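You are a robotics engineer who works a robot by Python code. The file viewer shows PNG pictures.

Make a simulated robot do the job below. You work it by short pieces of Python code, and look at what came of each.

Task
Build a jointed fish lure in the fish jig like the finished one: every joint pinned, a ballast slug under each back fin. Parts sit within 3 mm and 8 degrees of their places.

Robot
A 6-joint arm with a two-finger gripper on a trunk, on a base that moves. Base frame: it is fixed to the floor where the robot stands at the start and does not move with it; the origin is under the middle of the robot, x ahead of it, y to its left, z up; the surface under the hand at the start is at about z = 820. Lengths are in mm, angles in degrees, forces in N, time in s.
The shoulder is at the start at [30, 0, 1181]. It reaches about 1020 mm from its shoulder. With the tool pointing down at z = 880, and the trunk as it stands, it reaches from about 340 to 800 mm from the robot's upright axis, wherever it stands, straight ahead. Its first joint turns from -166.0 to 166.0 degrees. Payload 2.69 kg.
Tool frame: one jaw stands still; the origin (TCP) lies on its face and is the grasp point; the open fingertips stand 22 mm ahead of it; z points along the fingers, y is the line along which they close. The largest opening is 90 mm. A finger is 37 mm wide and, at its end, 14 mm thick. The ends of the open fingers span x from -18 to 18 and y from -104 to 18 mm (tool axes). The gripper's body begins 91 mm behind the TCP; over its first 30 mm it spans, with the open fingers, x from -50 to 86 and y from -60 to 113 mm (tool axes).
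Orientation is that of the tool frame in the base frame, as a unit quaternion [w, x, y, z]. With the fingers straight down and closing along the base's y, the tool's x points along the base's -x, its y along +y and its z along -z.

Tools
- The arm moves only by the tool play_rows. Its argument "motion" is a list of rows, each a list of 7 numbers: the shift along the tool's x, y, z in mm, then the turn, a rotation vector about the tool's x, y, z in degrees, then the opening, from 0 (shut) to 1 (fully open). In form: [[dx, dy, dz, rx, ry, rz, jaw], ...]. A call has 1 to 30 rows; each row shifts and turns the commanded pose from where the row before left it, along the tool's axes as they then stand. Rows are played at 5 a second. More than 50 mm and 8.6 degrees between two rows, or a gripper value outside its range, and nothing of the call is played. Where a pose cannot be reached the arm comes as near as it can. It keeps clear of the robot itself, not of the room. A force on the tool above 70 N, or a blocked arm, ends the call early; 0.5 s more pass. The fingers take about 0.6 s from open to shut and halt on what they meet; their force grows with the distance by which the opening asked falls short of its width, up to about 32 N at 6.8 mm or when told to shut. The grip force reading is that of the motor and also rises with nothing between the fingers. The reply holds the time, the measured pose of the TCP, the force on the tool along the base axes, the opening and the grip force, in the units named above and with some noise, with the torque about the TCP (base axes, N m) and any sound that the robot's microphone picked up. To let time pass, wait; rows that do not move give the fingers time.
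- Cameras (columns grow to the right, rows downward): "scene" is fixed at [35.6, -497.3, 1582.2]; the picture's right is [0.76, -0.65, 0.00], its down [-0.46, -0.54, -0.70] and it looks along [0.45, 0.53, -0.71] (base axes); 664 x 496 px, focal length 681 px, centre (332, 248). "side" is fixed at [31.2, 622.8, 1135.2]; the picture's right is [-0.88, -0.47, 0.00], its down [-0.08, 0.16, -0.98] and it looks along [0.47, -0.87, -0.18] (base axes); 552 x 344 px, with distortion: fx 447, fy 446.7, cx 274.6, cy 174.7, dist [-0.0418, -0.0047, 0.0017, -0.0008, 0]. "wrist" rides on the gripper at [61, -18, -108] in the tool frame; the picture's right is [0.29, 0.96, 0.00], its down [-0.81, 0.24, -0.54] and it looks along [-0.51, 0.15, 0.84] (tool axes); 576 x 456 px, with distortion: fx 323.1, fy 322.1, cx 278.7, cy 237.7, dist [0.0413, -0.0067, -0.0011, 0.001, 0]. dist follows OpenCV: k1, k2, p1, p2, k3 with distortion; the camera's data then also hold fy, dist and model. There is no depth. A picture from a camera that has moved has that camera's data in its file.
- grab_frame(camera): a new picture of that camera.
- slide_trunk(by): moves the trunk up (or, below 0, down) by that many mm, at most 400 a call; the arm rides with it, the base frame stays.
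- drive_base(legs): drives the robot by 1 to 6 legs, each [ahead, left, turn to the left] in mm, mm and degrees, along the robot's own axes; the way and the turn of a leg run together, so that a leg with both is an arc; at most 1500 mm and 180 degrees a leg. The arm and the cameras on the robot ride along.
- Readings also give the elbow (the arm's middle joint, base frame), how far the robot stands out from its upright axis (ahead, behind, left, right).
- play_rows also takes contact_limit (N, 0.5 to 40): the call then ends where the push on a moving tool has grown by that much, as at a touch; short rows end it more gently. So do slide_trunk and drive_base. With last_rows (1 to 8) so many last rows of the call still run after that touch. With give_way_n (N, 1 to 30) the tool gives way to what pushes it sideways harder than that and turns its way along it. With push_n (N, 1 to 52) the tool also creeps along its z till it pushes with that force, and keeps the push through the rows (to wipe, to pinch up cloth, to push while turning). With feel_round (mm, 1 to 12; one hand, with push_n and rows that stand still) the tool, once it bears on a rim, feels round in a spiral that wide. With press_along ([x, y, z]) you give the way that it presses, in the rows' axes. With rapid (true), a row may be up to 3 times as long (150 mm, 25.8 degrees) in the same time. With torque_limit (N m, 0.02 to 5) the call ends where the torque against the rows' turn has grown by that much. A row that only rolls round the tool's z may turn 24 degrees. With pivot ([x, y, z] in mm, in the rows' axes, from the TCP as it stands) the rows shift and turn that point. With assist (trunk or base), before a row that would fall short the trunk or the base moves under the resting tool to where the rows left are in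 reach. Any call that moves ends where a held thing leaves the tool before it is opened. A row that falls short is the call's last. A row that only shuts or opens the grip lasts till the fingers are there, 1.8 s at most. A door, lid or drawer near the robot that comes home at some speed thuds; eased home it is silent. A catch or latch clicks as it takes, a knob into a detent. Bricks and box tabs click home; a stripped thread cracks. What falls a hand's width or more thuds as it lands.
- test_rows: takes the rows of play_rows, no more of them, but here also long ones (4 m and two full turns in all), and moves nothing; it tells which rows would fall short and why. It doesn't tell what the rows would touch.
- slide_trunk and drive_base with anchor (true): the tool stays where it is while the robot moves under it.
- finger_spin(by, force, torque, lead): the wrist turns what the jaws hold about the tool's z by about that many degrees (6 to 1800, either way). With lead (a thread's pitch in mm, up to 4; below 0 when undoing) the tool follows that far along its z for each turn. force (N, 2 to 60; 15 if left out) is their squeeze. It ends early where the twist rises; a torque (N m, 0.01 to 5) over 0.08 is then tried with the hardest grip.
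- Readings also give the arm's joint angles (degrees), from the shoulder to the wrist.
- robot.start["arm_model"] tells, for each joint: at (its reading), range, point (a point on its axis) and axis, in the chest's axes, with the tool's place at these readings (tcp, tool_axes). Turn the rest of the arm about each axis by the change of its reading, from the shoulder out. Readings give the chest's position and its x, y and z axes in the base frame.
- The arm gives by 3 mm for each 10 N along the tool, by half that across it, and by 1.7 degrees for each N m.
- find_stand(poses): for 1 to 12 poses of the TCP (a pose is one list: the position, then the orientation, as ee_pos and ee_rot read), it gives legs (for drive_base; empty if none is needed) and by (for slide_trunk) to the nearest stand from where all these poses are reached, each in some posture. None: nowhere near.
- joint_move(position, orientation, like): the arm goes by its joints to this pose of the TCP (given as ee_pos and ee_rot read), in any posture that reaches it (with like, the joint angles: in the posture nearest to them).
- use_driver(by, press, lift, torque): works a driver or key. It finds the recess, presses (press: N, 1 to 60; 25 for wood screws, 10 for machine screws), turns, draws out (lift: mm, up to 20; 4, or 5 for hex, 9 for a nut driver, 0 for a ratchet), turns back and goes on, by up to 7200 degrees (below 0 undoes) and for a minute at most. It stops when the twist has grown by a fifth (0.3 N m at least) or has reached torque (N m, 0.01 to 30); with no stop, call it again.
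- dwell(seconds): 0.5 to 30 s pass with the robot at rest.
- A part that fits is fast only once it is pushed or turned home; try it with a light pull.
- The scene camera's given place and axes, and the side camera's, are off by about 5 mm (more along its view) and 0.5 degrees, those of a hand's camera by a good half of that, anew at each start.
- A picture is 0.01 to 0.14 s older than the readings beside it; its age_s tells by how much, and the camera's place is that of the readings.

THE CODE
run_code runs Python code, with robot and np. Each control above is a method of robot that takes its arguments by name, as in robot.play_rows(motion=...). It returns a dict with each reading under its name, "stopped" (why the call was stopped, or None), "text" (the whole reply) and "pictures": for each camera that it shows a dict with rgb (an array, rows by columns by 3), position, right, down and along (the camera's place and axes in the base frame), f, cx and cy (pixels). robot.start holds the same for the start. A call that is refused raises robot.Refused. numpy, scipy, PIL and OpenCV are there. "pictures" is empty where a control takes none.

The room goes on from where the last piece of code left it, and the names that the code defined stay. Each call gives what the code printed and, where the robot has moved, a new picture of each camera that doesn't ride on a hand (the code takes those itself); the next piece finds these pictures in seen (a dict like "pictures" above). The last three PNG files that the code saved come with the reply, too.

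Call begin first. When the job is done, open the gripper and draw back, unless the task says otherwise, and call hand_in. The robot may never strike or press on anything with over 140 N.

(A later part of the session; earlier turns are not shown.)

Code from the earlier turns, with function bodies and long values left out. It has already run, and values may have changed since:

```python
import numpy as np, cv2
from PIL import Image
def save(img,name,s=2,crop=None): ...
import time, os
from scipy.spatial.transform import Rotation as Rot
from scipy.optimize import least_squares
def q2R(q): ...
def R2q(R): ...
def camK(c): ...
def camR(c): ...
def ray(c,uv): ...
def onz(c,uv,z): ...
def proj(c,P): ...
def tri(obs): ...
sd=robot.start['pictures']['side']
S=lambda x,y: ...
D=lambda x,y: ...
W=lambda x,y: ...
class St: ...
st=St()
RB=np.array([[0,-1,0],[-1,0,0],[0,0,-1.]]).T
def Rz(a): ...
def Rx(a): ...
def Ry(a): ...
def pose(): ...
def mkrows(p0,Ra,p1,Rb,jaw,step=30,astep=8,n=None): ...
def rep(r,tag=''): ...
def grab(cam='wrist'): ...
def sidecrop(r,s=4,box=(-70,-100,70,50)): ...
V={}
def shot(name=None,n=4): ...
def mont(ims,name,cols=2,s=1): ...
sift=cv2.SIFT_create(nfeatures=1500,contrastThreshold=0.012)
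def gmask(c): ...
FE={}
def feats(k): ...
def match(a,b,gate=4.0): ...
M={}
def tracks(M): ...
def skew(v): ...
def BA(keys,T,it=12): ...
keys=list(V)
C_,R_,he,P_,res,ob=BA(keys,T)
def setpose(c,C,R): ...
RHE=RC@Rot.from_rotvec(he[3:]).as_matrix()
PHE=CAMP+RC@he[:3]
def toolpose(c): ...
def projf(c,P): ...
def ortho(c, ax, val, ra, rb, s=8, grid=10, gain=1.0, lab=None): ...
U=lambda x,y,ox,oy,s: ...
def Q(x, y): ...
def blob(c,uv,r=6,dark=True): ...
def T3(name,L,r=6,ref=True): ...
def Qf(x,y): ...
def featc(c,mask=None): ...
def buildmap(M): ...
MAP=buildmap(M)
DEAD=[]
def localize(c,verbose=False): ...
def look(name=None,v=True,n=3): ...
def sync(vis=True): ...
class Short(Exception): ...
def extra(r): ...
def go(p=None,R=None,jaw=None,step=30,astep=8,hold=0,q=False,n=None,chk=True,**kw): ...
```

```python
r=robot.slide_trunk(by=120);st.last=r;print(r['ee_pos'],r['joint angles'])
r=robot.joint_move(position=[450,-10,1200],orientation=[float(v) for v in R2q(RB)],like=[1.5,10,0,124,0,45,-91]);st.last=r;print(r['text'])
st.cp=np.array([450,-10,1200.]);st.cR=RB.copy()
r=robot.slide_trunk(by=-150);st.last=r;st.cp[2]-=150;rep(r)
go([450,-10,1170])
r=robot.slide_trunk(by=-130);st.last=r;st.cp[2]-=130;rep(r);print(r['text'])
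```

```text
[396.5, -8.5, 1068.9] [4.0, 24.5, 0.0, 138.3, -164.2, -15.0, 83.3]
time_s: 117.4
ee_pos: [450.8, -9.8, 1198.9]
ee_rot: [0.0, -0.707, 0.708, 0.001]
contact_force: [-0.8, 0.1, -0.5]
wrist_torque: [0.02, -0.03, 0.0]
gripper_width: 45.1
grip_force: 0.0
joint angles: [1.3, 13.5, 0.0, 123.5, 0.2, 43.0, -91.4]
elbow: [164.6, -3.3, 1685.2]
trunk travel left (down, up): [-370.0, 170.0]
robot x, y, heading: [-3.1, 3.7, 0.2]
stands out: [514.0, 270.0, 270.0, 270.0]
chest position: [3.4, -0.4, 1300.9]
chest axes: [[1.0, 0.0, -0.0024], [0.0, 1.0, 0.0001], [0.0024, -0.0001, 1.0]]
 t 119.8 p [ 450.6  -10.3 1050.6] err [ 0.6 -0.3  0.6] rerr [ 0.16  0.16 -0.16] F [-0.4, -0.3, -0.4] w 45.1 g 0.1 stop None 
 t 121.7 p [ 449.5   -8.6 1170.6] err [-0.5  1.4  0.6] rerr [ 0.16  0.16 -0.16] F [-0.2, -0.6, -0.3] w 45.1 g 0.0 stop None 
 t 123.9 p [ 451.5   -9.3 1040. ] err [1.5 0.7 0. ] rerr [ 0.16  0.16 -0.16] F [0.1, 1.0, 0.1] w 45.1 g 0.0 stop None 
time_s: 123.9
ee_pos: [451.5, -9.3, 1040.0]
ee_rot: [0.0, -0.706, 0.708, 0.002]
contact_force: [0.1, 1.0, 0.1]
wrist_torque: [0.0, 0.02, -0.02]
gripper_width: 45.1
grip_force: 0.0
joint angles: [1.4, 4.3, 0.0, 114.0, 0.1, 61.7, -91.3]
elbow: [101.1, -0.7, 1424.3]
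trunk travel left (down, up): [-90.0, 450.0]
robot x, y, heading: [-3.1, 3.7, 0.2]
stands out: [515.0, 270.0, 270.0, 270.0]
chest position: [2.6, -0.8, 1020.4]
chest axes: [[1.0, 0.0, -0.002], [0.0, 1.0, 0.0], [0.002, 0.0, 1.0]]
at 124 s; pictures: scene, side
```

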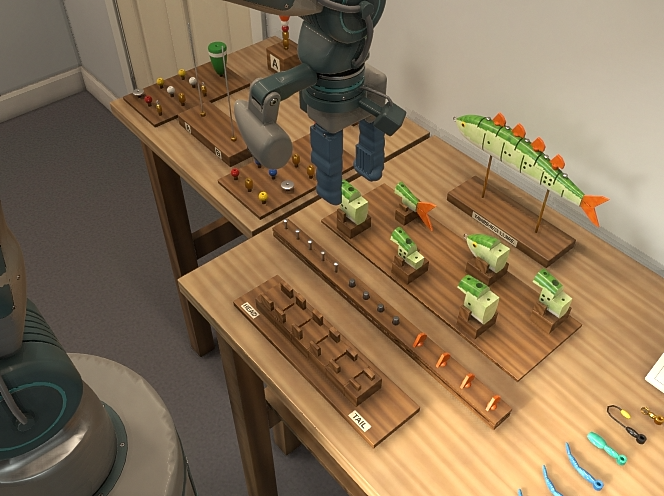

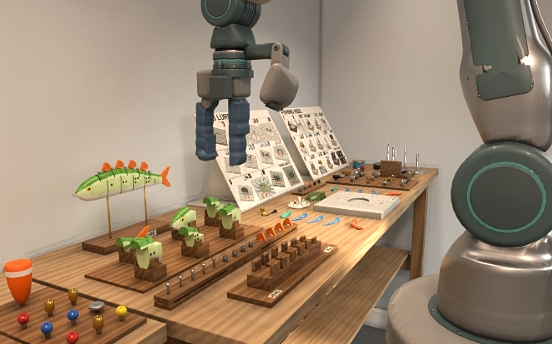

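```python
def tproj(P,c=None):
    cc=dict(V['j0'] if c is None else c);cc.pop('raw',None);setpose(cc,PHE,RHE);return projf(cc,np.array(P,float))
def zoom(c,box,s=5,gain=1.0,pts=(),lines=()):
    x0,y0,x1,y1=box
    im=cv2.resize(c['rgb'][y0:y1,x0:x1],None,fx=s,fy=s,interpolation=cv2.INTER_CUBIC)
    im=np.clip(255*(im/255.)**(1/gain),0,255).astype(np.uint8).copy()
    f=lambda uv:(int(round((uv[0]-x0+.5)*s-.5)),int(round((uv[1]-y0+.5)*s-.5)))
    for uv in pts: cv2.drawMarker(im,f(uv),(255,0,0),cv2.MARKER_CROSS,9,1)
    for L in lines: cv2.polylines(im,[np.array([f(uv) for uv in L])],False,(255,0,255),1,cv2.LINE_AA)
    for x in range((x0+9)//10*10,x1,10): cv2.putText(im,str(x),(f((x,0))[0]-10,18),0,0.35,(255,255,0),1);cv2.line(im,(f((x,0))[0],0),(f((x,0))[0],6),(255,255,0),1)
    for y in range((y0+9)//10*10,y1,10): cv2.putText(im,str(y),(8,f((0,y))[1]+4),0,0.35,(255,255,0),1);cv2.line(im,(0,f((0,y))[1]),(6,f((0,y))[1]),(255,255,0),1)
    return im
go([635,-125,960],jaw=0.5,hold=3);c=look()
for d in [(0,0,0),(0,0,-10),(0,0,-10),(1,0,0),(1,0,0),(-1,0,0),(-1,0,0),(0,1,0),(0,1,0),(0,-1,0),(0,-1,0),(0,0,1),(0,0,1),(0,0,-1),(0,0,-1)]:
    go(st.cp+d,hold=2,q=True);print(d,end='');c=look()
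L=tproj([[18,0,-35],[18,0,22],[-18,0,22],[-18,0,-35]])
Image.fromarray(zoom(c,(120,100,380,360),5,1.6,lines=[L])).save('a.png')
```

```text
t 126.7 p [ 637.  -122.8  960.7] err [2.  2.2 0.7] rerr [ 0.24  0.08 -0.16] F [0.1, -0.3, 0.4] w 45.1 g 0.0 stop None 
  loc n 244 sd [0.17 0.13 0.17] tcp [ 637.42 -124.02  959.52] -cp [ 2.42  0.98 -0.48] rot [ 0.14  0.18 -0.15]
(0, 0, 0)  loc n 233 sd [0.16 0.13 0.17] tcp [ 637.55 -123.95  959.61] -cp [ 2.55  1.05 -0.39] rot [ 0.13  0.18 -0.14]
(0, 0, -10)  loc n 199 sd [0.16 0.13 0.18] tcp [ 637.03 -123.28  949.6 ] -cp [ 2.03  1.72 -0.4 ] rot [ 0.15  0.15 -0.17]
(0, 0, -10)  loc n 196 sd [0.16 0.14 0.19] tcp [ 637.16 -124.28  940.64] -cp [2.16 0.72 0.64] rot [ 0.15  0.15 -0.18]
(1, 0, 0)  loc n 197 sd [0.17 0.13 0.19] tcp [ 637.54 -124.15  940.01] -cp [1.54 0.85 0.01] rot [ 0.16  0.17 -0.18]
(1, 0, 0)  loc n 195 sd [0.17 0.14 0.19] tcp [ 638.53 -124.89  940.57] -cp [1.53 0.11 0.57] rot [ 0.18  0.19 -0.18]
(-1, 0, 0)  loc n 196 sd [0.16 0.13 0.18] tcp [ 637.52 -124.9   940.28] -cp [1.52 0.1  0.28] rot [ 0.16  0.15 -0.17]
(-1, 0, 0)  loc n 207 sd [0.16 0.13 0.18] tcp [ 636.68 -124.94  939.61] -cp [ 1.68  0.06 -0.39] rot [ 0.16  0.17 -0.16]
(0, 1, 0)  loc n 173 sd [0.18 0.14 0.19] tcp [ 636.17 -124.11  939.36] -cp [ 1.17 -0.11 -0.64] rot [ 0.13  0.16 -0.15]
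(0, 1, 0)  loc n 193 sd [0.18 0.14 0.19] tcp [ 637.17 -123.36  940.03] -cp [ 2.17 -0.36  0.03] rot [ 0.14  0.16 -0.17]
(0, -1, 0)  loc n 186 sd [0.18 0.14 0.2 ] tcp [ 636.54 -124.27  939.46] -cp [ 1.54 -0.27 -0.54] rot [ 0.13  0.16 -0.17]
(0, -1, 0)  loc n 183 sd [0.18 0.14 0.19] tcp [ 636.22 -124.9   938.99] -cp [ 1.22  0.1  -1.01] rot [ 0.14  0.16 -0.14]
(0, 0, 1)  loc n 196 sd [0.17 0.14 0.19] tcp [ 636.13 -125.75  940.25] -cp [ 1.13 -0.75 -0.75] rot [ 0.18  0.16 -0.18]
(0, 0, 1)  loc n 189 sd [0.18 0.14 0.19] tcp [ 636.58 -125.63  940.86] -cp [ 1.58 -0.63 -1.14] rot [ 0.2   0.2  -0.17]
(0, 0, -1)  loc n 190 sd [0.18 0.14 0.19] tcp [ 636.63 -125.6   940.87] -cp [ 1.63 -0.6  -0.13] rot [ 0.18  0.2  -0.16]
(0, 0, -1)  loc n 183 sd [0.17 0.14 0.19] tcp [ 635.3  -125.61  938.87] -cp [ 0.3  -0.61 -1.13] rot [ 0.2   0.18 -0.2 ]
at 138 s; pictures: scene, side, a.png
```

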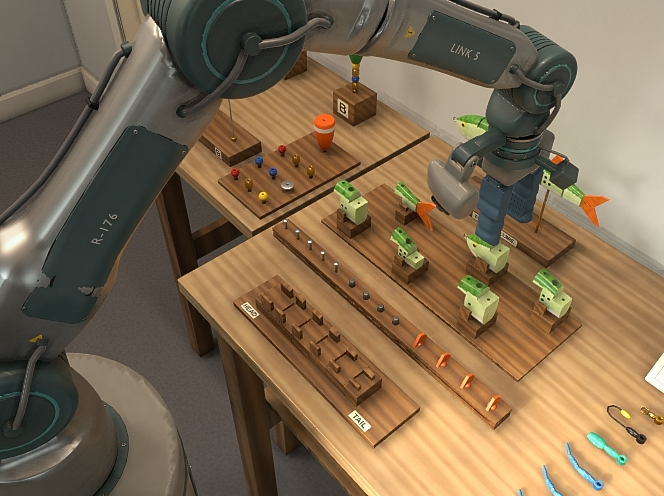

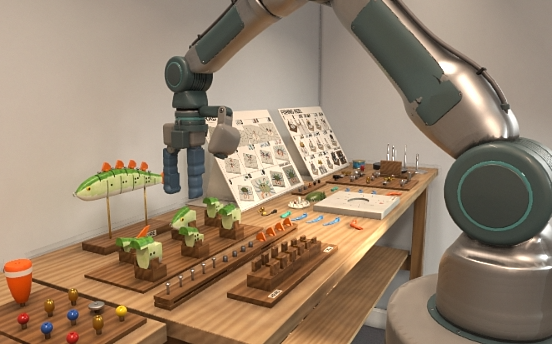

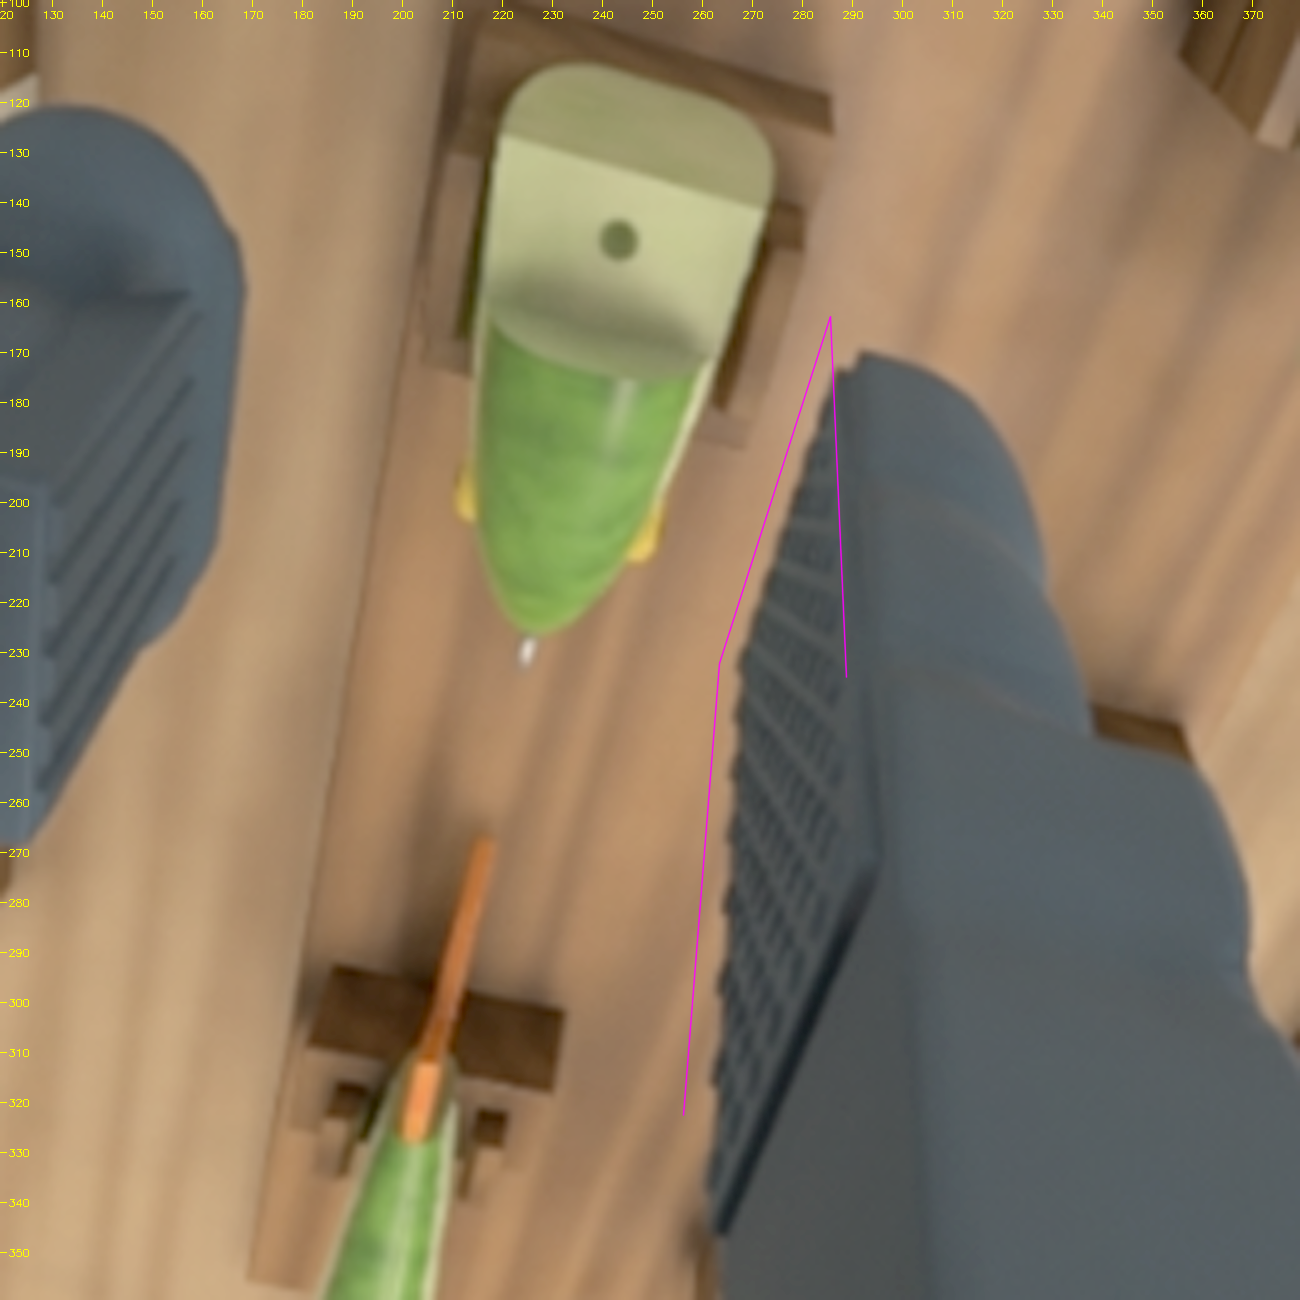

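```python
def servo(p,R=None,tol=0.5,it=5,v=False,name=None,**kw):
    p=np.array(p,float);R=st.cR.copy() if R is None else R
    tol=np.ones(3)*tol
    for i in range(it):
        r=go(p,R,hold=2,q=True,**kw)
        c=look(name,v=False)
        st.cp=c['tcp'].copy();st.cR=c['tR'].copy()
        e=c['tcp']-p
        if v: print('   it',i,e)
        if r['stopped'] or np.all(np.abs(e)<tol): break
    print('servo',c['tcp'],'e',e,'rot',np.degrees(Rot.from_matrix(c['tR']@R.T).as_rotvec()),'n',c['nin'],'sd',c['sd'][:3].max().round(2),'it',i,'F',r.get('mean force',r['contact_force']),'w',r['gripper_width'])
    return c
sync()
servo([638.5,-124,925],RB)
c=servo([638.8,-124,891],RB,contact_limit=4,step=8,name='hpre')
save(c['rgb'],'a.png',2)
```

```text
servo [ 638.87 -124.18  924.89] e [ 0.37 -0.18 -0.11] rot [-0.12 -0.11 -0.15] n 147 sd 0.21 it 1 F [-0.56, -0.01, 0.0] w 45.1
servo [ 639.46 -124.08  890.96] e [ 0.66 -0.08 -0.04] rot [ 0.2   0.35 -0.12] n 99 sd 0.24 it 4 F [-0.14, -0.42, 0.22] w 45.1
at 144 s; pictures: scene, side, a.png
```

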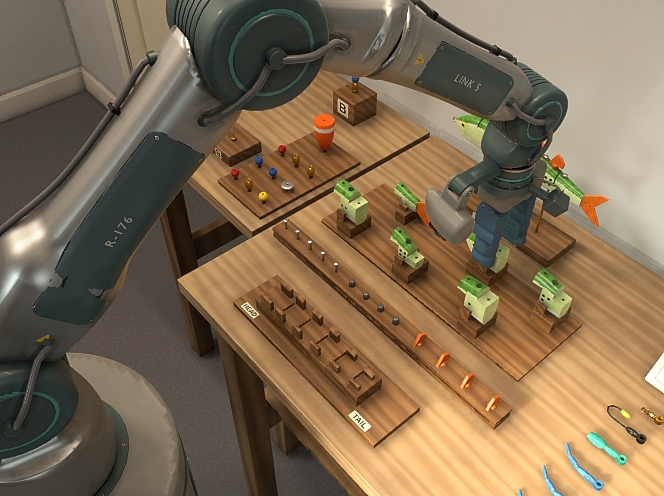

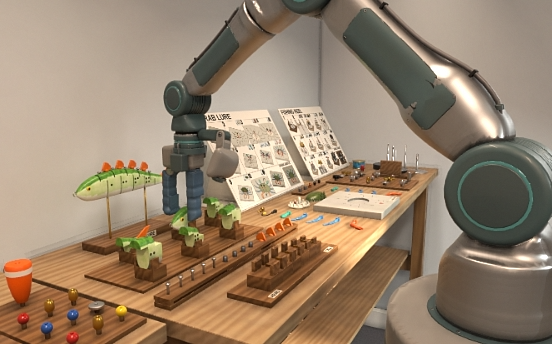

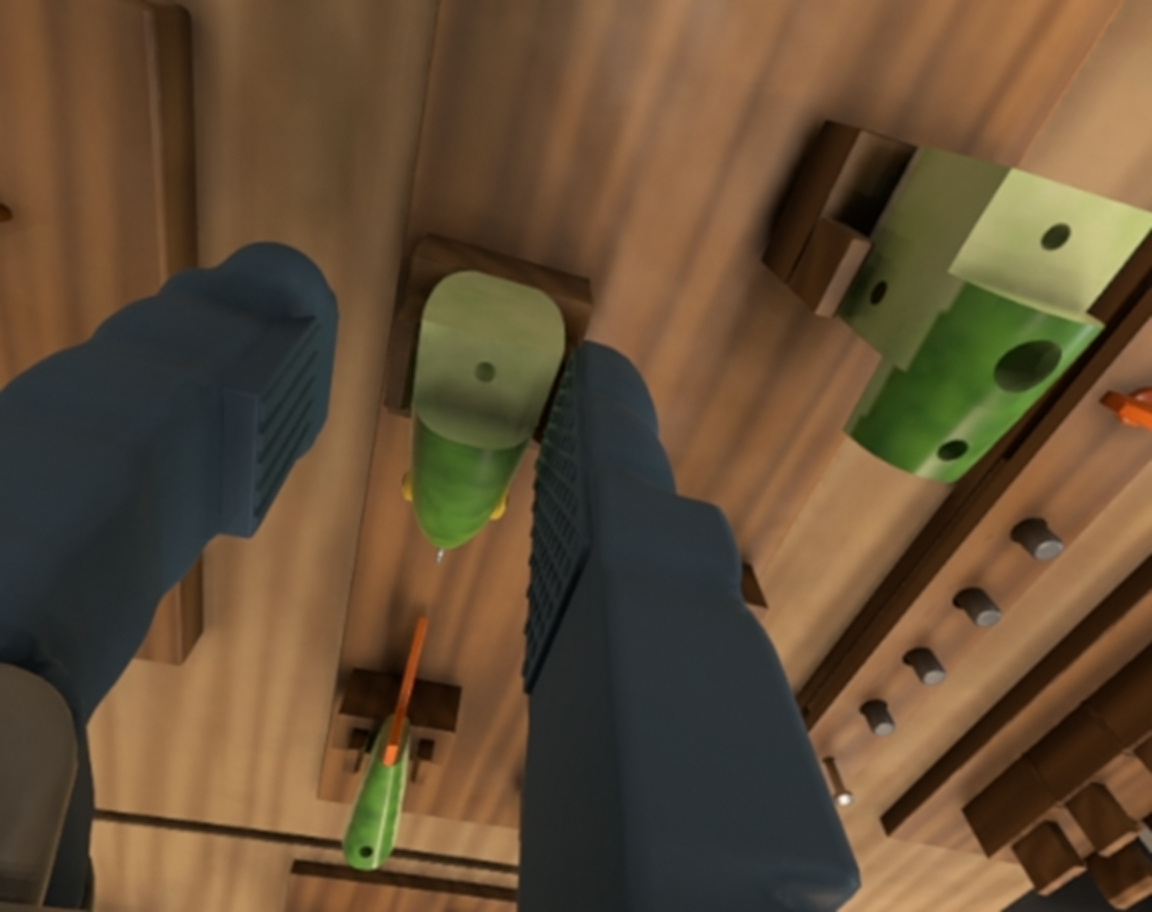

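```python
c=servo([641.0,-124,890.5],RB,contact_limit=4,name='hpre')
def jawto(w,hold=3,**kw):
    return go(jaw=float(np.clip(w/90.,0,1)),hold=hold,**kw)
jawto(33);r=jawto(27);print(r.get('mean force'));r=jawto(22);print(r.get('mean force'))
c2=look('hgrip')
mont([zoom(c,(150,100,330,300),4,1.5),zoom(c2,(150,100,330,300),4,1.5)],'a.png',2)
```

```text
servo [ 641.38 -123.76  890.52] e [0.38 0.24 0.02] rot [ 0.35 -0.25 -0.15] n 91 sd 0.25 it 1 F [0.23, -0.24, -0.1] w 45.1
 t 146.8 p [ 639.5 -123.   892.2] err [-1.88  0.76  1.68] rerr [-0.03  0.09 -0.02] F [-0.3, -0.2, 0.0] w 33.2 g 0.0 stop None 
 t 148.0 p [ 639.8 -122.   892. ] err [-1.58  1.76  1.48] rerr [-0.03  0.09 -0.02] F [-0.1, 0.0, -0.2] w 27.1 g 0.6 stop None 
[0.25, -0.07, 0.13]
 t 149.2 p [ 639.8 -121.8  891.6] err [-1.58  1.96  1.08] rerr [-0.27 -0.15 -0.02] F [0.3, -0.7, 2.3] w 26.5 g 17.5 stop None 
[-0.15, 0.03, 0.99]
  loc n 88 sd [0.25 0.19 0.25] tcp [ 641.15 -122.95  890.58] -cp [-0.22  0.81  0.05] rot [-0.23 -0.13  0.02]
at 149 s; pictures: scene, side, a.png
```

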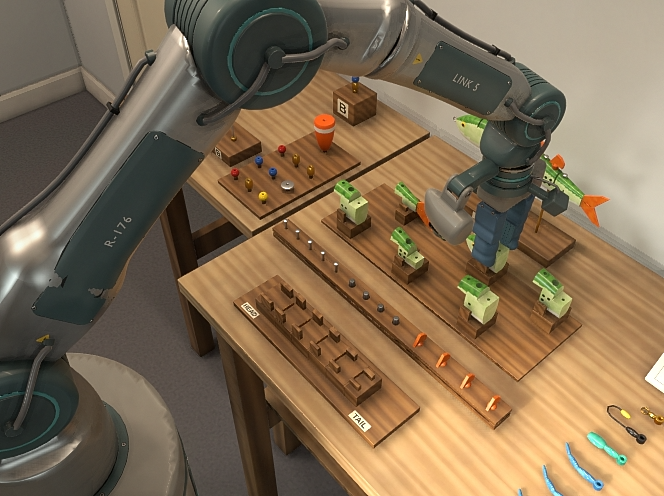

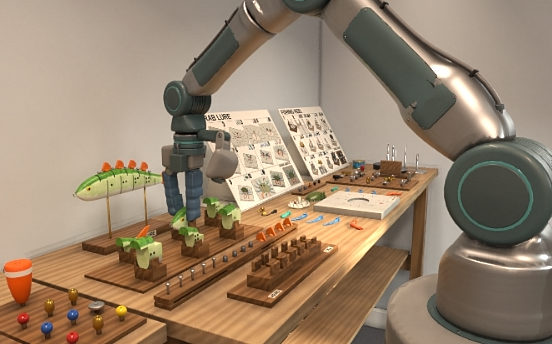

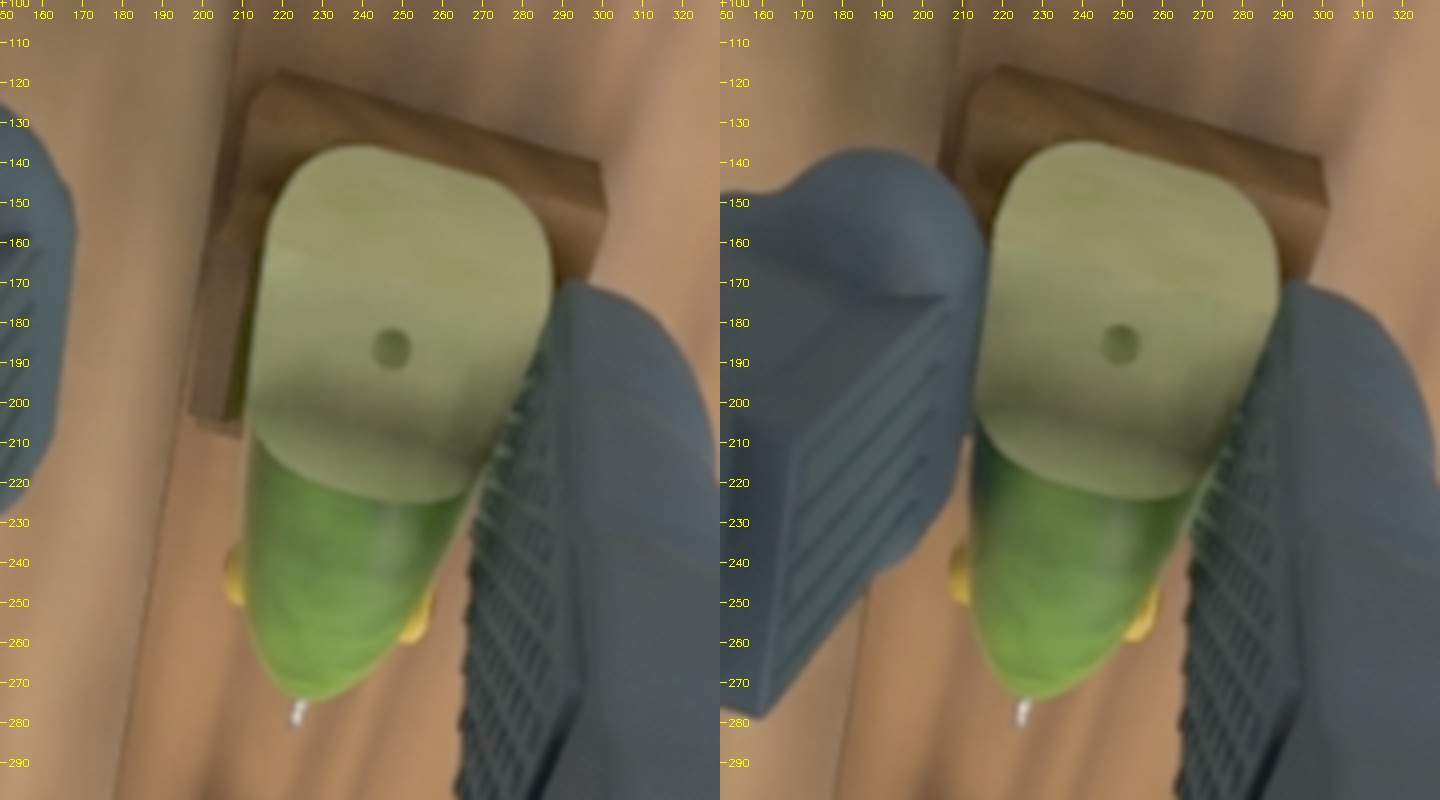

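```python
def intool(c,P): return c['tR'].T@(np.array(P)-c['tcp'])
def holez(c,uv,z,r=7): return onz(c,blob(c,uv,r),z)
Ph=holez(c2,(249.5,185.5),883.5);print(Ph, holez(V['hpre'],(247,186),883.5));hT=intool(c2,Ph);print(hT)
DEAD.append((np.array([635,-145,849]),np.array([675,-68,905])))
sync()
go(st.cp+[0,0,25],step=5,contact_limit=8)
go(st.cp+[0,0,45],hold=2)
c3=look('hlift');print(blob(c2,(249.5,185.5),7),blob(c3,(249.5,185.5),7))
mont([zoom(c2,(150,100,330,300),4,1.5),zoom(c3,(150,100,330,300),4,1.5)],'a.png',2)
```

```text
[ 653.63 -133.2   883.5 ] [ 654.53 -133.34  883.5 ]
[ 10.23 -12.45   7.14]
 t 150.6 p [ 640.4 -123.2  916.3] err [-0.68 -0.28  0.8 ] rerr [ 0.03 -0.11 -0.03] F [0.5, -0.6, -0.9] w 26.5 g 18.2 stop None 
 t 151.6 p [ 639.9 -123.7  960.2] err [-1.18 -0.78 -0.3 ] rerr [ 0.03 -0.11 -0.03] F [0.6, 0.3, -0.4] w 26.5 g 17.9 stop None 
  loc n 191 sd [0.21 0.15 0.2 ] tcp [ 640.89 -123.06  959.64] -cp [-0.18 -0.14 -0.86] rot [ 0.01  0.08 -0.01]
(np.float64(249.82327209098855), np.float64(185.72309711286087)) (np.float64(249.8251354731138), np.float64(185.69966652771987))
at 152 s; pictures: scene, side, a.png
```

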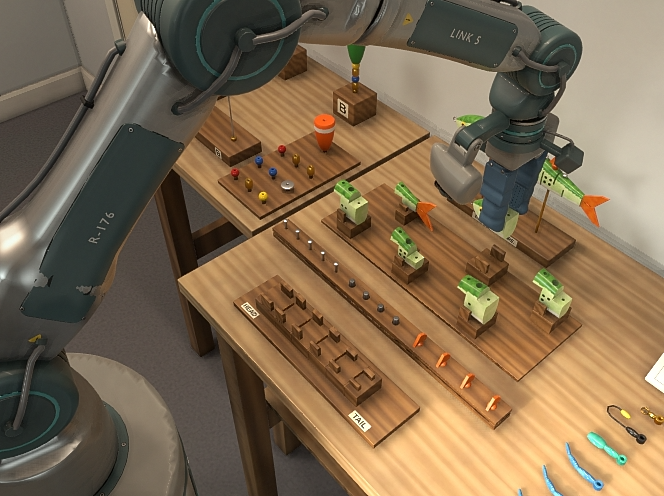

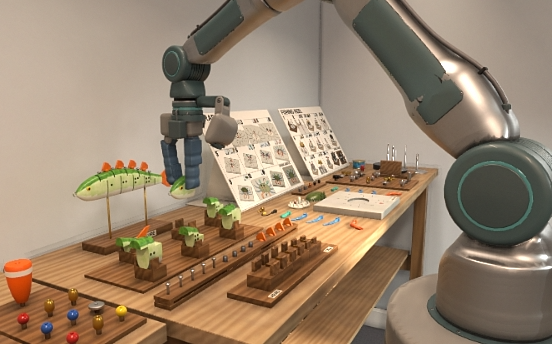

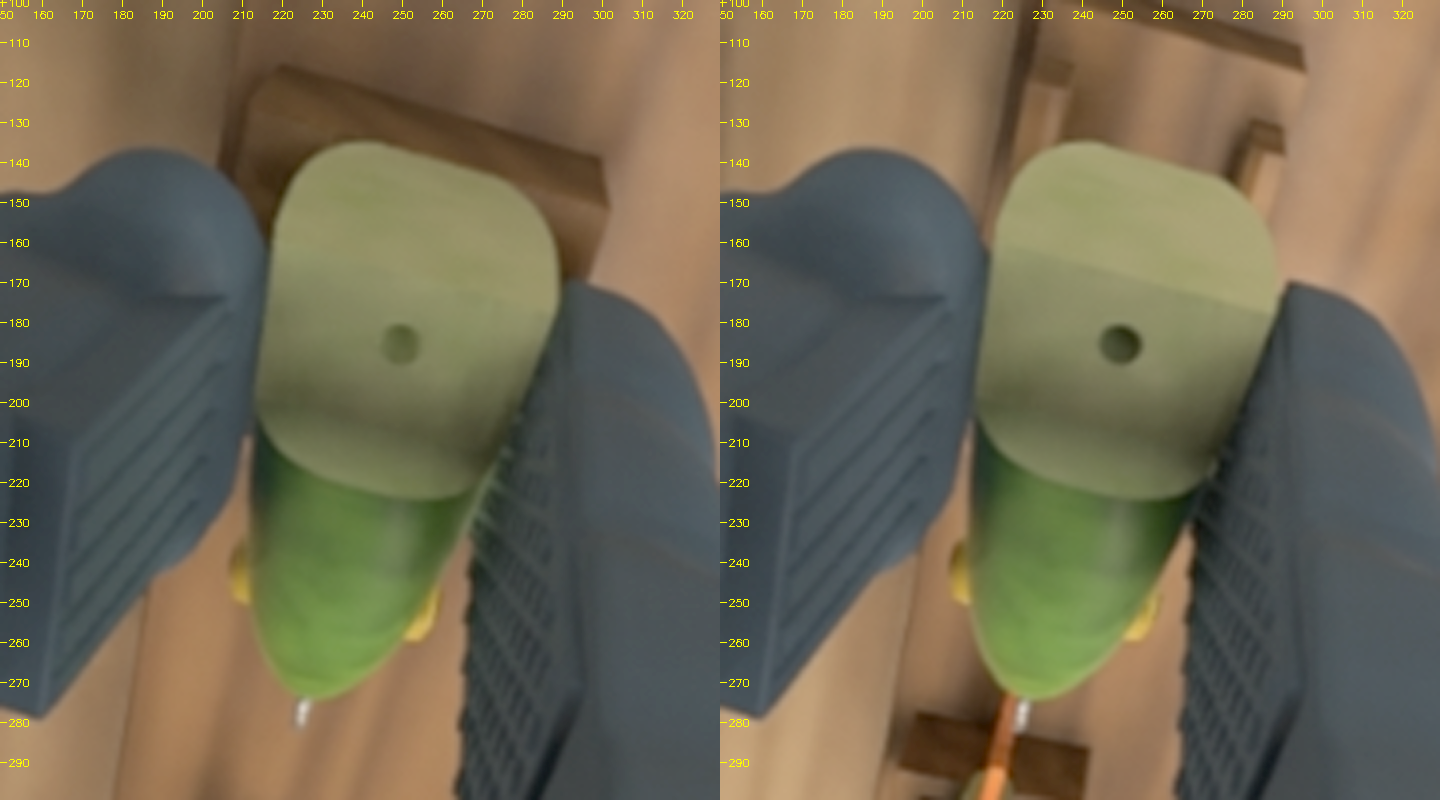

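```python
def tray(uv,z=None,y=None,x=None):
    cc=dict(V['j0']);cc.pop('raw',None);setpose(cc,PHE,RHE);o,v=ray(cc,uv)
    for i,val in enumerate((x,y,z)):
        if val is not None: return o+v*(val-o[i])/v[i]
print('ring',tray((224.8,278),z=20),'rear edge',tray((219.5,161.5),z=7.14),tray((287,178),z=7.14))
JX=373.85;PINY=[7.2-36*i for i in range(5)]
def tcpfor(P,pT,R=RB): return np.array(P)-R@pT
tg=tcpfor([JX,PINY[0],888.3],hT);print(tg)
go([560,-60,975]);go(tg+[0,0,50])
c=servo(tg+[0,0,24],RB,name='hov')
mont([ortho(c,'z',853,(60,-60),(345,405),8,gain=1.4),ortho(V['j0'],'z',853,(60,-60),(345,405),8,gain=1.4)],'a.png',1)
save(c['rgb'],'b.png',2)
```

```text
ring [-49.64 -12.15  20.  ] rear edge [ 16.44 -25.58   7.14] [17.43  0.48  7.14]
[361.4   17.43 895.44]
 t 152.8 p [558.6 -58.7 975.8] err [-1.4  1.3  0.8] rerr [-0.05 -0.19 -0.03] F [0.2, 0.0, -0.2] w 26.5 g 17.6 stop None 
 t 154.9 p [358.8  17.4 948.7] err [-2.6  -0.03  3.26] rerr [-0.05 -0.03 -0.03] F [-0.1, 0.0, -0.5] w 26.5 g 17.9 stop None 
servo [362.05  18.33 919.68] e [0.65 0.9  0.24] rot [-0.36 -0.05  0.31] n 9 sd 0.5 it 4 F [-0.49, 0.15, -0.57] w 26.5
at 159 s; pictures: scene, side, a.png, b.png
```

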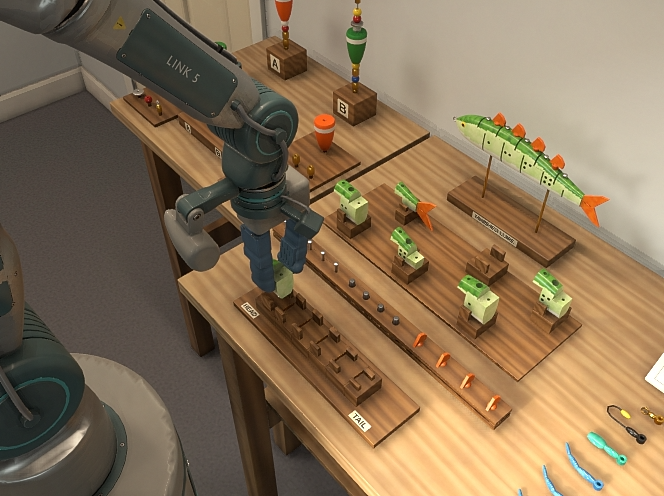

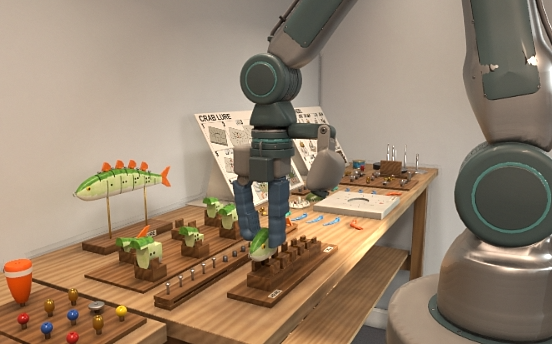

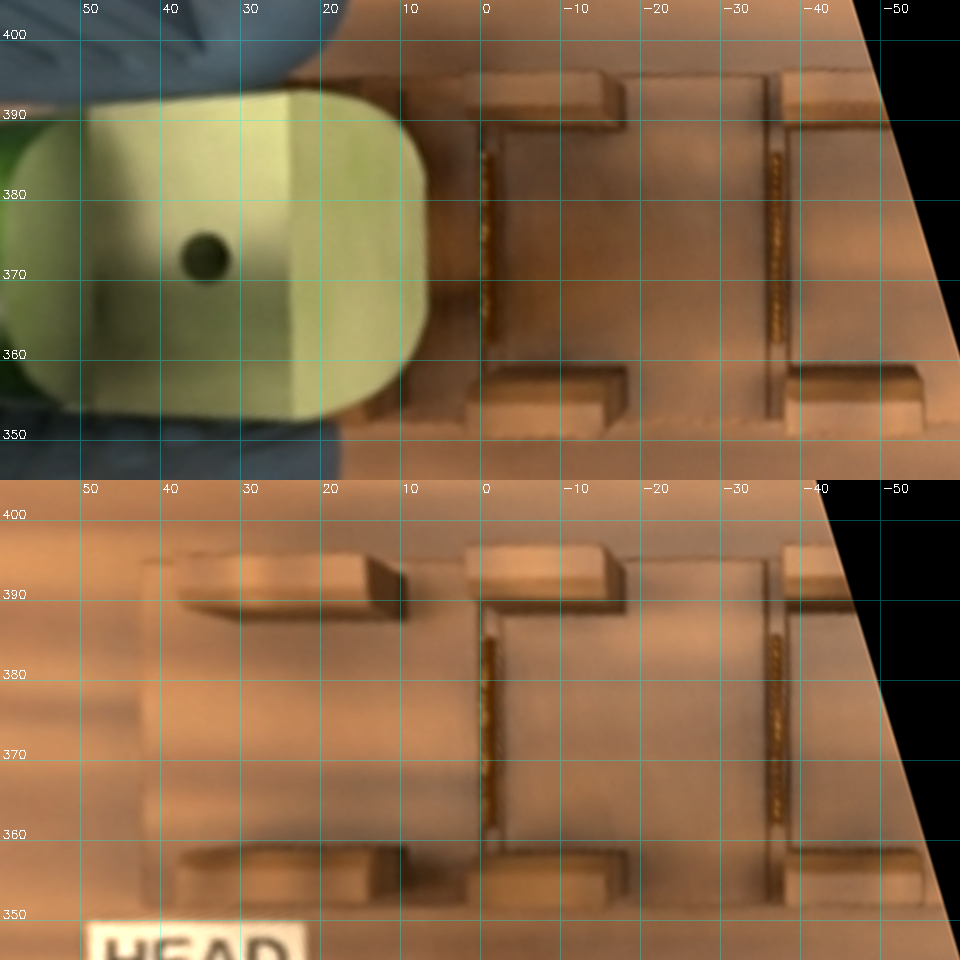

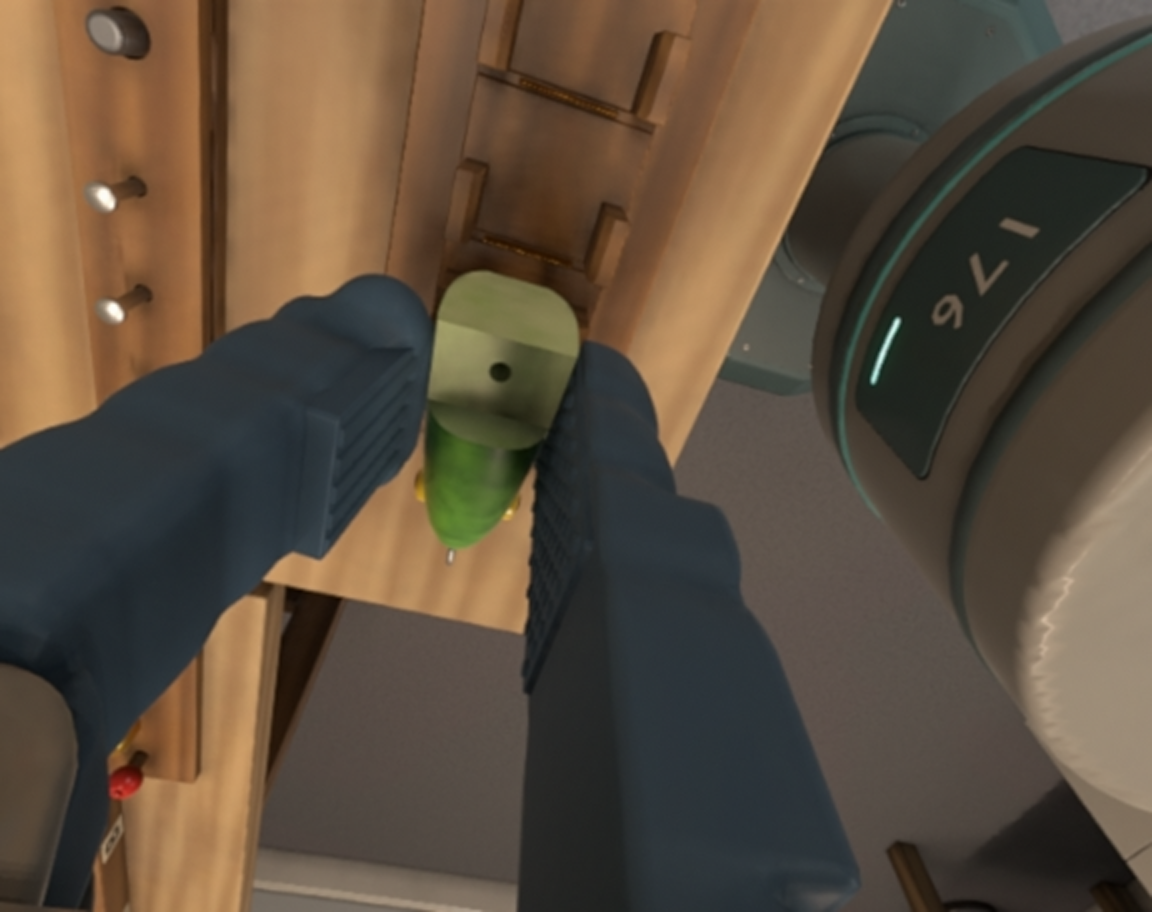

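```python
def shot(name=None,n=4):
    cs=[]
    for i in range(n):
        if i: st.last=robot.dwell(seconds=0.5)
        cs.append(grab('wrist'))
    c=dict(cs[0])
    c['rgb']=np.clip(np.mean([x['rgb'].astype(float) for x in cs],0)+.5,0,255).astype(np.uint8)
    for k in ['position','right','down','along']: c[k]=np.mean([x[k] for x in cs],0)
    c['all']=np.array([x['position'] for x in cs]);c['n']=n
    c['cp']=st.cp.copy(); c['cR']=st.cR.copy(); c['jaw']=st.jaw
    c['ee_pos']=np.array(st.last['ee_pos']); c['ee_rot']=st.last['ee_rot'];c['w']=st.last['gripper_width']
    if name: V[name]=c
    return c
c=shot(n=12);print(c['all'],c['all'].std(0),c['position'])
localize(c,True);print(c['position']-camR(c)@he[:3])
```

```text
[[ 380.7  -42.  1028.4]
 [ 380.8  -42.1 1028.2]
 [ 380.7  -42.1 1028.2]
 [ 380.8  -42.1 1028.2]
 [ 380.8  -42.1 1028.2]
 [ 380.7  -42.1 1028.2]
 [ 380.7  -42.1 1028.2]
 [ 380.8  -42.1 1028.2]
 [ 380.8  -42.1 1028.2]
 [ 380.7  -42.1 1028.2]
 [ 380.8  -42.1 1028.2]
 [ 380.8  -42.1 1028.2]] [0.05 0.03 0.06] [ 380.76  -42.09 1028.22]
  loc n 10 sd [0.29 0.25 0.49] tcp [361.66  18.17 920.27] -cp [-0.4  -0.16  0.59] rot [0.01 0.03 0.01]
[ 379.96  -42.06 1028.66]
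at 165 s; pictures: scene, side
```

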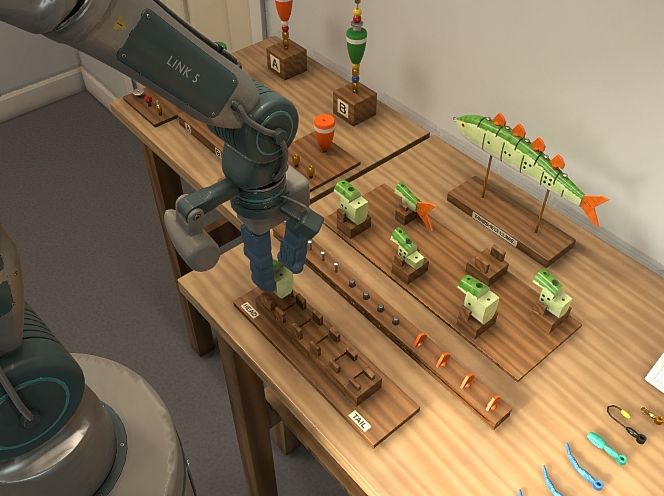

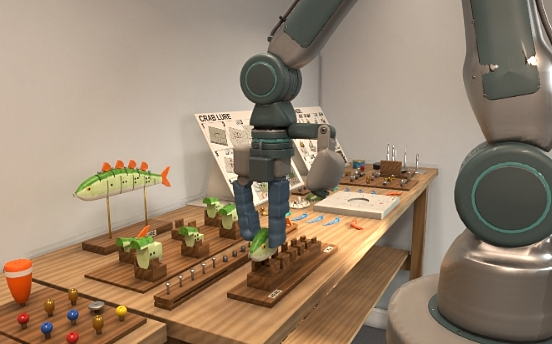

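```python
def gray(c): return cv2.cvtColor(c['rgb'],cv2.COLOR_RGB2GRAY).astype(np.float32)
ref=gray(grab())
def shift(c,box=(200,5,350,130)):
    x0,y0,x1,y1=box;Wm=np.eye(2,3,dtype=np.float32)
    cv2.findTransformECC(ref[y0:y1,x0:x1],gray(c)[y0:y1,x0:x1],Wm,cv2.MOTION_TRANSLATION);return Wm[:,2]
for i in range(4):
    r=robot.dwell(seconds=0.5);c=grab();print('dwell',r['ee_pos'],c['position'],shift(c))
for i in range(5):
    r=robot.play_rows(motion=[[0,0,0,0,0,0,st.jaw]]*2);c=grab();print('zero',r['ee_pos'],c['position'],shift(c))
for i in range(8):
    r=robot.play_rows(motion=[[0,0,0.05*(-1)**i,0,0,0,st.jaw]]+[[0,0,0,0,0,0,st.jaw]]*2);c=grab();print('tiny',r['ee_pos'],c['position'],shift(c))
```

```text
dwell [360.0, 19.6, 921.1] [ 380.8  -42.1 1028.2] [-0.01 -0.02]
dwell [359.9, 19.6, 921.1] [ 380.7  -42.1 1028.2] [-0.03 -0.03]
dwell [360.0, 19.6, 921.1] [ 380.8  -42.1 1028.2] [-0.01 -0.01]
dwell [360.0, 19.6, 921.1] [ 380.8  -42.1 1028.2] [-0.    0.01]
zero [360.0, 19.6, 921.1] [ 380.7  -42.1 1028.2] [-0.04 -0.02]
zero [360.0, 19.6, 921.1] [ 380.7  -42.1 1028.2] [-0.02 -0.01]
zero [360.0, 19.6, 921.1] [ 380.8  -42.1 1028.2] [-0.01  0.  ]
zero [360.0, 19.6, 921.1] [ 380.8  -42.1 1028.2] [-0.01 -0.01]
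zero [359.9, 19.6, 921.1] [ 380.7  -42.1 1028.2] [-0.04 -0.  ]
tiny [359.9, 19.6, 921.1] [ 380.7  -42.1 1028.2] [-0.02 -0.02]
tiny [361.4, 18.0, 921.4] [ 380.1  -43.2 1028.1] [0.12 1.95]
tiny [361.3, 18.0, 921.5] [ 380.   -43.2 1028.1] [0.07 1.81]
tiny [361.3, 18.0, 921.5] [ 380.   -43.2 1028.1] [0.12 1.84]
tiny [362.0, 19.8, 920.9] [ 379.6  -41.7 1027.7] [0.92 0.33]
tiny [362.0, 19.7, 920.9] [ 379.6  -41.8 1027.7] [0.84 0.41]
tiny [362.0, 19.7, 921.0] [ 379.6  -41.8 1027.7] [0.88 0.4 ]
tiny [359.6, 19.1, 920.8] [ 381.   -42.1 1028.3] [-0.29  0.19]
at 175 s; pictures: scene, side
```

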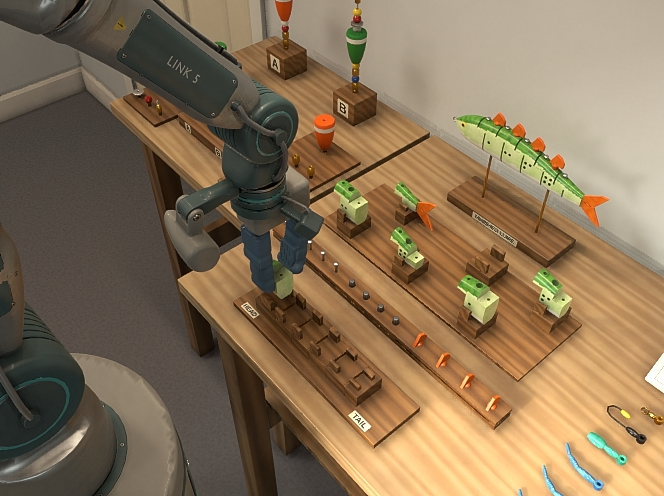

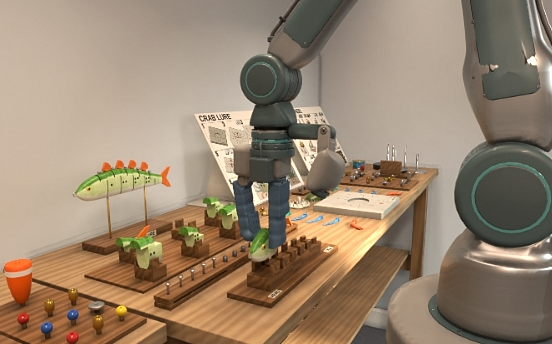

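```python
ref=gray(grab())
for i in range(6):
    r=robot.slide_trunk(by=4);a=r['ee_pos'];r=robot.slide_trunk(by=-4);r=robot.dwell(seconds=0.5);c=grab();print('trunk',r['time_s'],a,r['ee_pos'],c['position'],shift(c))
for i in range(6):
    r=robot.play_rows(motion=[[0,0,-4,0,0,0,st.jaw]]);r=robot.play_rows(motion=[[0,0,4,0,0,0,st.jaw]]+[[0,0,0,0,0,0,st.jaw]]*2);c=grab();print('rows',r['time_s'],r['ee_pos'],c['position'],shift(c))
for i in range(6):
    r=robot.play_rows(motion=[[0,0,-1,0,0,0,st.jaw]]*4+[[0,0,1,0,0,0,st.jaw]]*4+[[0,0,0,0,0,0,st.jaw]]*2,contact_limit=5);c=grab();print('slow',r['time_s'],r['ee_pos'],c['position'],shift(c))
st.last=r
```

```text
trunk 177.2 [361.1, 18.7, 923.3] [361.8, 19.3, 920.2] [ 381.   -42.2 1028.6] [-0.26 -0.07]
trunk 179.3 [361.5, 17.4, 923.7] [359.6, 19.2, 920.3] [ 381.2  -42.2 1028. ] [0.35 0.41]
trunk 181.4 [360.0, 17.8, 923.2] [361.2, 17.6, 921.0] [ 380.9  -42.2 1028.6] [-0.38  0.15]
trunk 183.5 [361.1, 17.9, 922.9] [361.0, 18.2, 919.6] [ 381.2  -42.3 1028.5] [0.5  0.58]
trunk 185.7 [361.5, 18.1, 923.5] [359.7, 18.7, 919.3] [ 381.1  -43.1 1027. ] [0.38 0.93]
trunk 187.7 [361.3, 17.8, 923.6] [360.2, 18.4, 920.9] [ 380.7  -42.4 1026.4] [0.39 0.36]
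rows 188.9 [361.0, 19.9, 920.2] [ 380.4  -41.9 1026.1] [ 0.12 -0.81]
rows 190.2 [359.9, 18.9, 918.8] [ 380.5  -41.5 1027.1] [ 0.25 -0.63]
rows 191.4 [361.6, 18.5, 920.9] [ 379.9  -41.9 1027.7] [ 1.05 -0.43]
rows 192.7 [361.7, 19.0, 919.1] [ 380.1  -41.9 1027. ] [ 0.42 -0.17]
rows 194.1 [359.0, 19.4, 919.1] [ 379.7  -41.9 1027. ] [-0.36 -0.37]
rows 195.3 [361.3, 19.0, 921.3] [ 378.6  -42.5 1027.6] [-0.81  0.45]
slow 197.5 [360.4, 18.0, 920.4] [ 380.5  -41.7 1026.8] [-0.18  1.16]
slow 199.7 [361.3, 18.0, 919.0] [ 380.5  -44.  1027.8] [-0.69  3.29]
slow 202.1 [361.0, 18.7, 920.2] [ 378.7  -42.7 1027.1] [0.13 1.45]
slow 204.3 [360.6, 18.7, 920.4] [ 378.3  -42.7 1027.3] [-0.64  1.25]
slow 206.7 [361.1, 18.5, 919.5] [ 381.   -41.9 1027.6] [ 0.72 -0.44]
slow 208.9 [362.6, 18.8, 920.6] [ 381.1  -41.6 1027.6] [2.02 0.76]
at 209 s; pictures: scene, side
```

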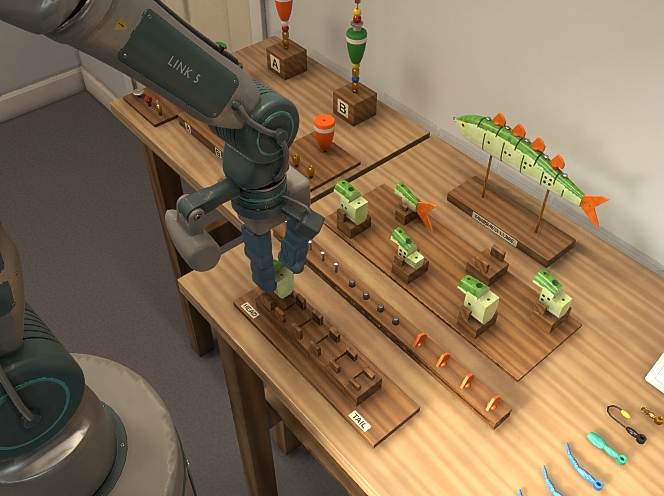

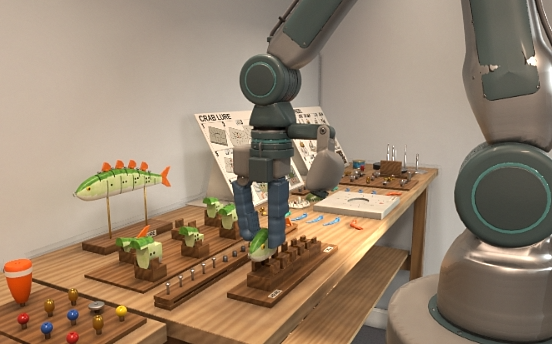

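```python
def shot(name=None,n=3):
    cs=[grab('wrist') for i in range(n)]
    c=dict(cs[0])
    c['rgb']=np.clip(np.mean([x['rgb'].astype(float) for x in cs],0)+.5,0,255).astype(np.uint8)
    c['cp']=st.cp.copy(); c['cR']=st.cR.copy(); c['jaw']=st.jaw
    c['ee_pos']=np.array(st.last['ee_pos']); c['ee_rot']=st.last['ee_rot'];c['w']=st.last['gripper_width']
    if name: V[name]=c
    return c
def hp(c):
    if 'hp' not in c:
        g=np.log(gray(c)+12);c['hp']=cv2.GaussianBlur(g,(0,0),0.7)-cv2.GaussianBlur(g,(0,0),4)
    return c['hp']
def rays(c,uv):
    K,d=camK(c);n=cv2.undistortPoints(np.array(uv,float).reshape(-1,1,2),K,d).reshape(-1,2)
    return (np.c_[n,np.ones(len(n))]@camR(c).T).reshape(np.shape(uv)[:-1]+(3,))
def samp(img,uv):
    sh=uv.shape[:-1];u=uv.reshape(-1,sh[-1],2).astype(np.float32)
    return np.concatenate([cv2.remap(img,u[i:i+30000,:,0],u[i:i+30000,:,1],cv2.INTER_LINEAR) for i in range(0,len(u),30000)]).reshape(sh)
def nrm(p):
    p=p-p.mean(-1,keepdims=True);return p/(np.linalg.norm(p,axis=-1,keepdims=True)+1e-6)
PR=6;OFF=np.stack(np.meshgrid(np.arange(-PR,PR+1),np.arange(-PR,PR+1)),-1).reshape(-1,2).astype(float)
def emask(c,e=7):
    m=gmask(c);m[[0,-1],:]=0;m[:,[0,-1]]=0
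    return cv2.erode(m,np.ones((2*e+1,2*e+1),np.uint8))
REF={}
def makeref(k,others,nmax=450,zr=(816,862)):
    c=V[k];pts=cv2.goodFeaturesToTrack(hp(c),nmax,0.002,8,mask=emask(c),blockSize=7).reshape(-1,2)
    o=c['position'];rv=rays(c,pts[:,None]+OFF);keep=(rv[:,84,2]<-0.3);pts,rv=pts[keep],rv[keep]
    p0=nrm(samp(hp(c),pts[:,None]+OFF));zs=np.arange(zr[0],zr[1],1.0)
    nb=sorted([x for x in others if x!=k and np.linalg.norm(V[x]['position']-o)>35],key=lambda x:np.linalg.norm(V[x]['position']-o)+150*np.linalg.norm(V[x]['along']-c['along']))[:9]
    sc=np.zeros((len(nb),len(zs),len(pts)))
    sub=np.array([0,12,156,84])
    for a,x in enumerate(nb):
        m=emask(V[x]).astype(np.float32)
        for b,z in enumerate(zs):
            q=rv[:,[78,90,6,162,84]];P=o+q*((z-o[2])/q[...,2])[...,None];u=projf(V[x],P)
            uv=u[:,4:5]+OFF[None,:,0:1]*(u[:,1:2]-u[:,0:1])/12+OFF[None,:,1:2]*(u[:,3:4]-u[:,2:3])/12
            sc[a,b]=(nrm(samp(hp(V[x]),uv))*p0).sum(-1)*(samp(m,u[:,4:5])[:,0]>200)
    tot=(np.maximum(sc-0.6,0)**2).sum(0);b=tot.argmax(0);ii=np.arange(len(pts));b=np.clip(b,1,len(zs)-2)
    good=(sc[:,b,ii]>0.85).sum(0)>=2
    t0_,t1,t2=tot[b-1,ii],tot[b,ii],tot[b+1,ii];cur=2*t1-t0_-t2
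    z=zs[b]+np.clip(0.5*(t2-t0_)/np.maximum(cur,1e-6),-1,1)
    far=np.abs(zs[:,None]-z)>3;good&=((tot*far).max(0)<0.75*t1)&(cur>0)&(b>1)&(b<len(zs)-2)
    P=o+rv[:,84]*((z-o[2])/rv[:,84,2])[:,None]
    REF[k]=dict(P=P[good],uv=pts[good]);return good.sum()
t0=time.time()
for k in ['j0','j1']: print(k,makeref(k,keys),time.time()-t0)
z=np.concatenate([REF[k]['P'][:,2] for k in REF]);print(np.histogram(z,np.arange(816,862,1))[0])
```

```text
j0 31 1.2252469062805176
j1 55 2.591372013092041
[ 0  0  2 15  2  2  2  1  0  1  2  4  6  3  5  1  2  1  0  0  0  0  1  0  0  0  0  0  0  1  1  0  0  0  1  3  8 16  4  1  1  0  0  0  0]
at 209 s; pictures: none, as the robot has not moved
```

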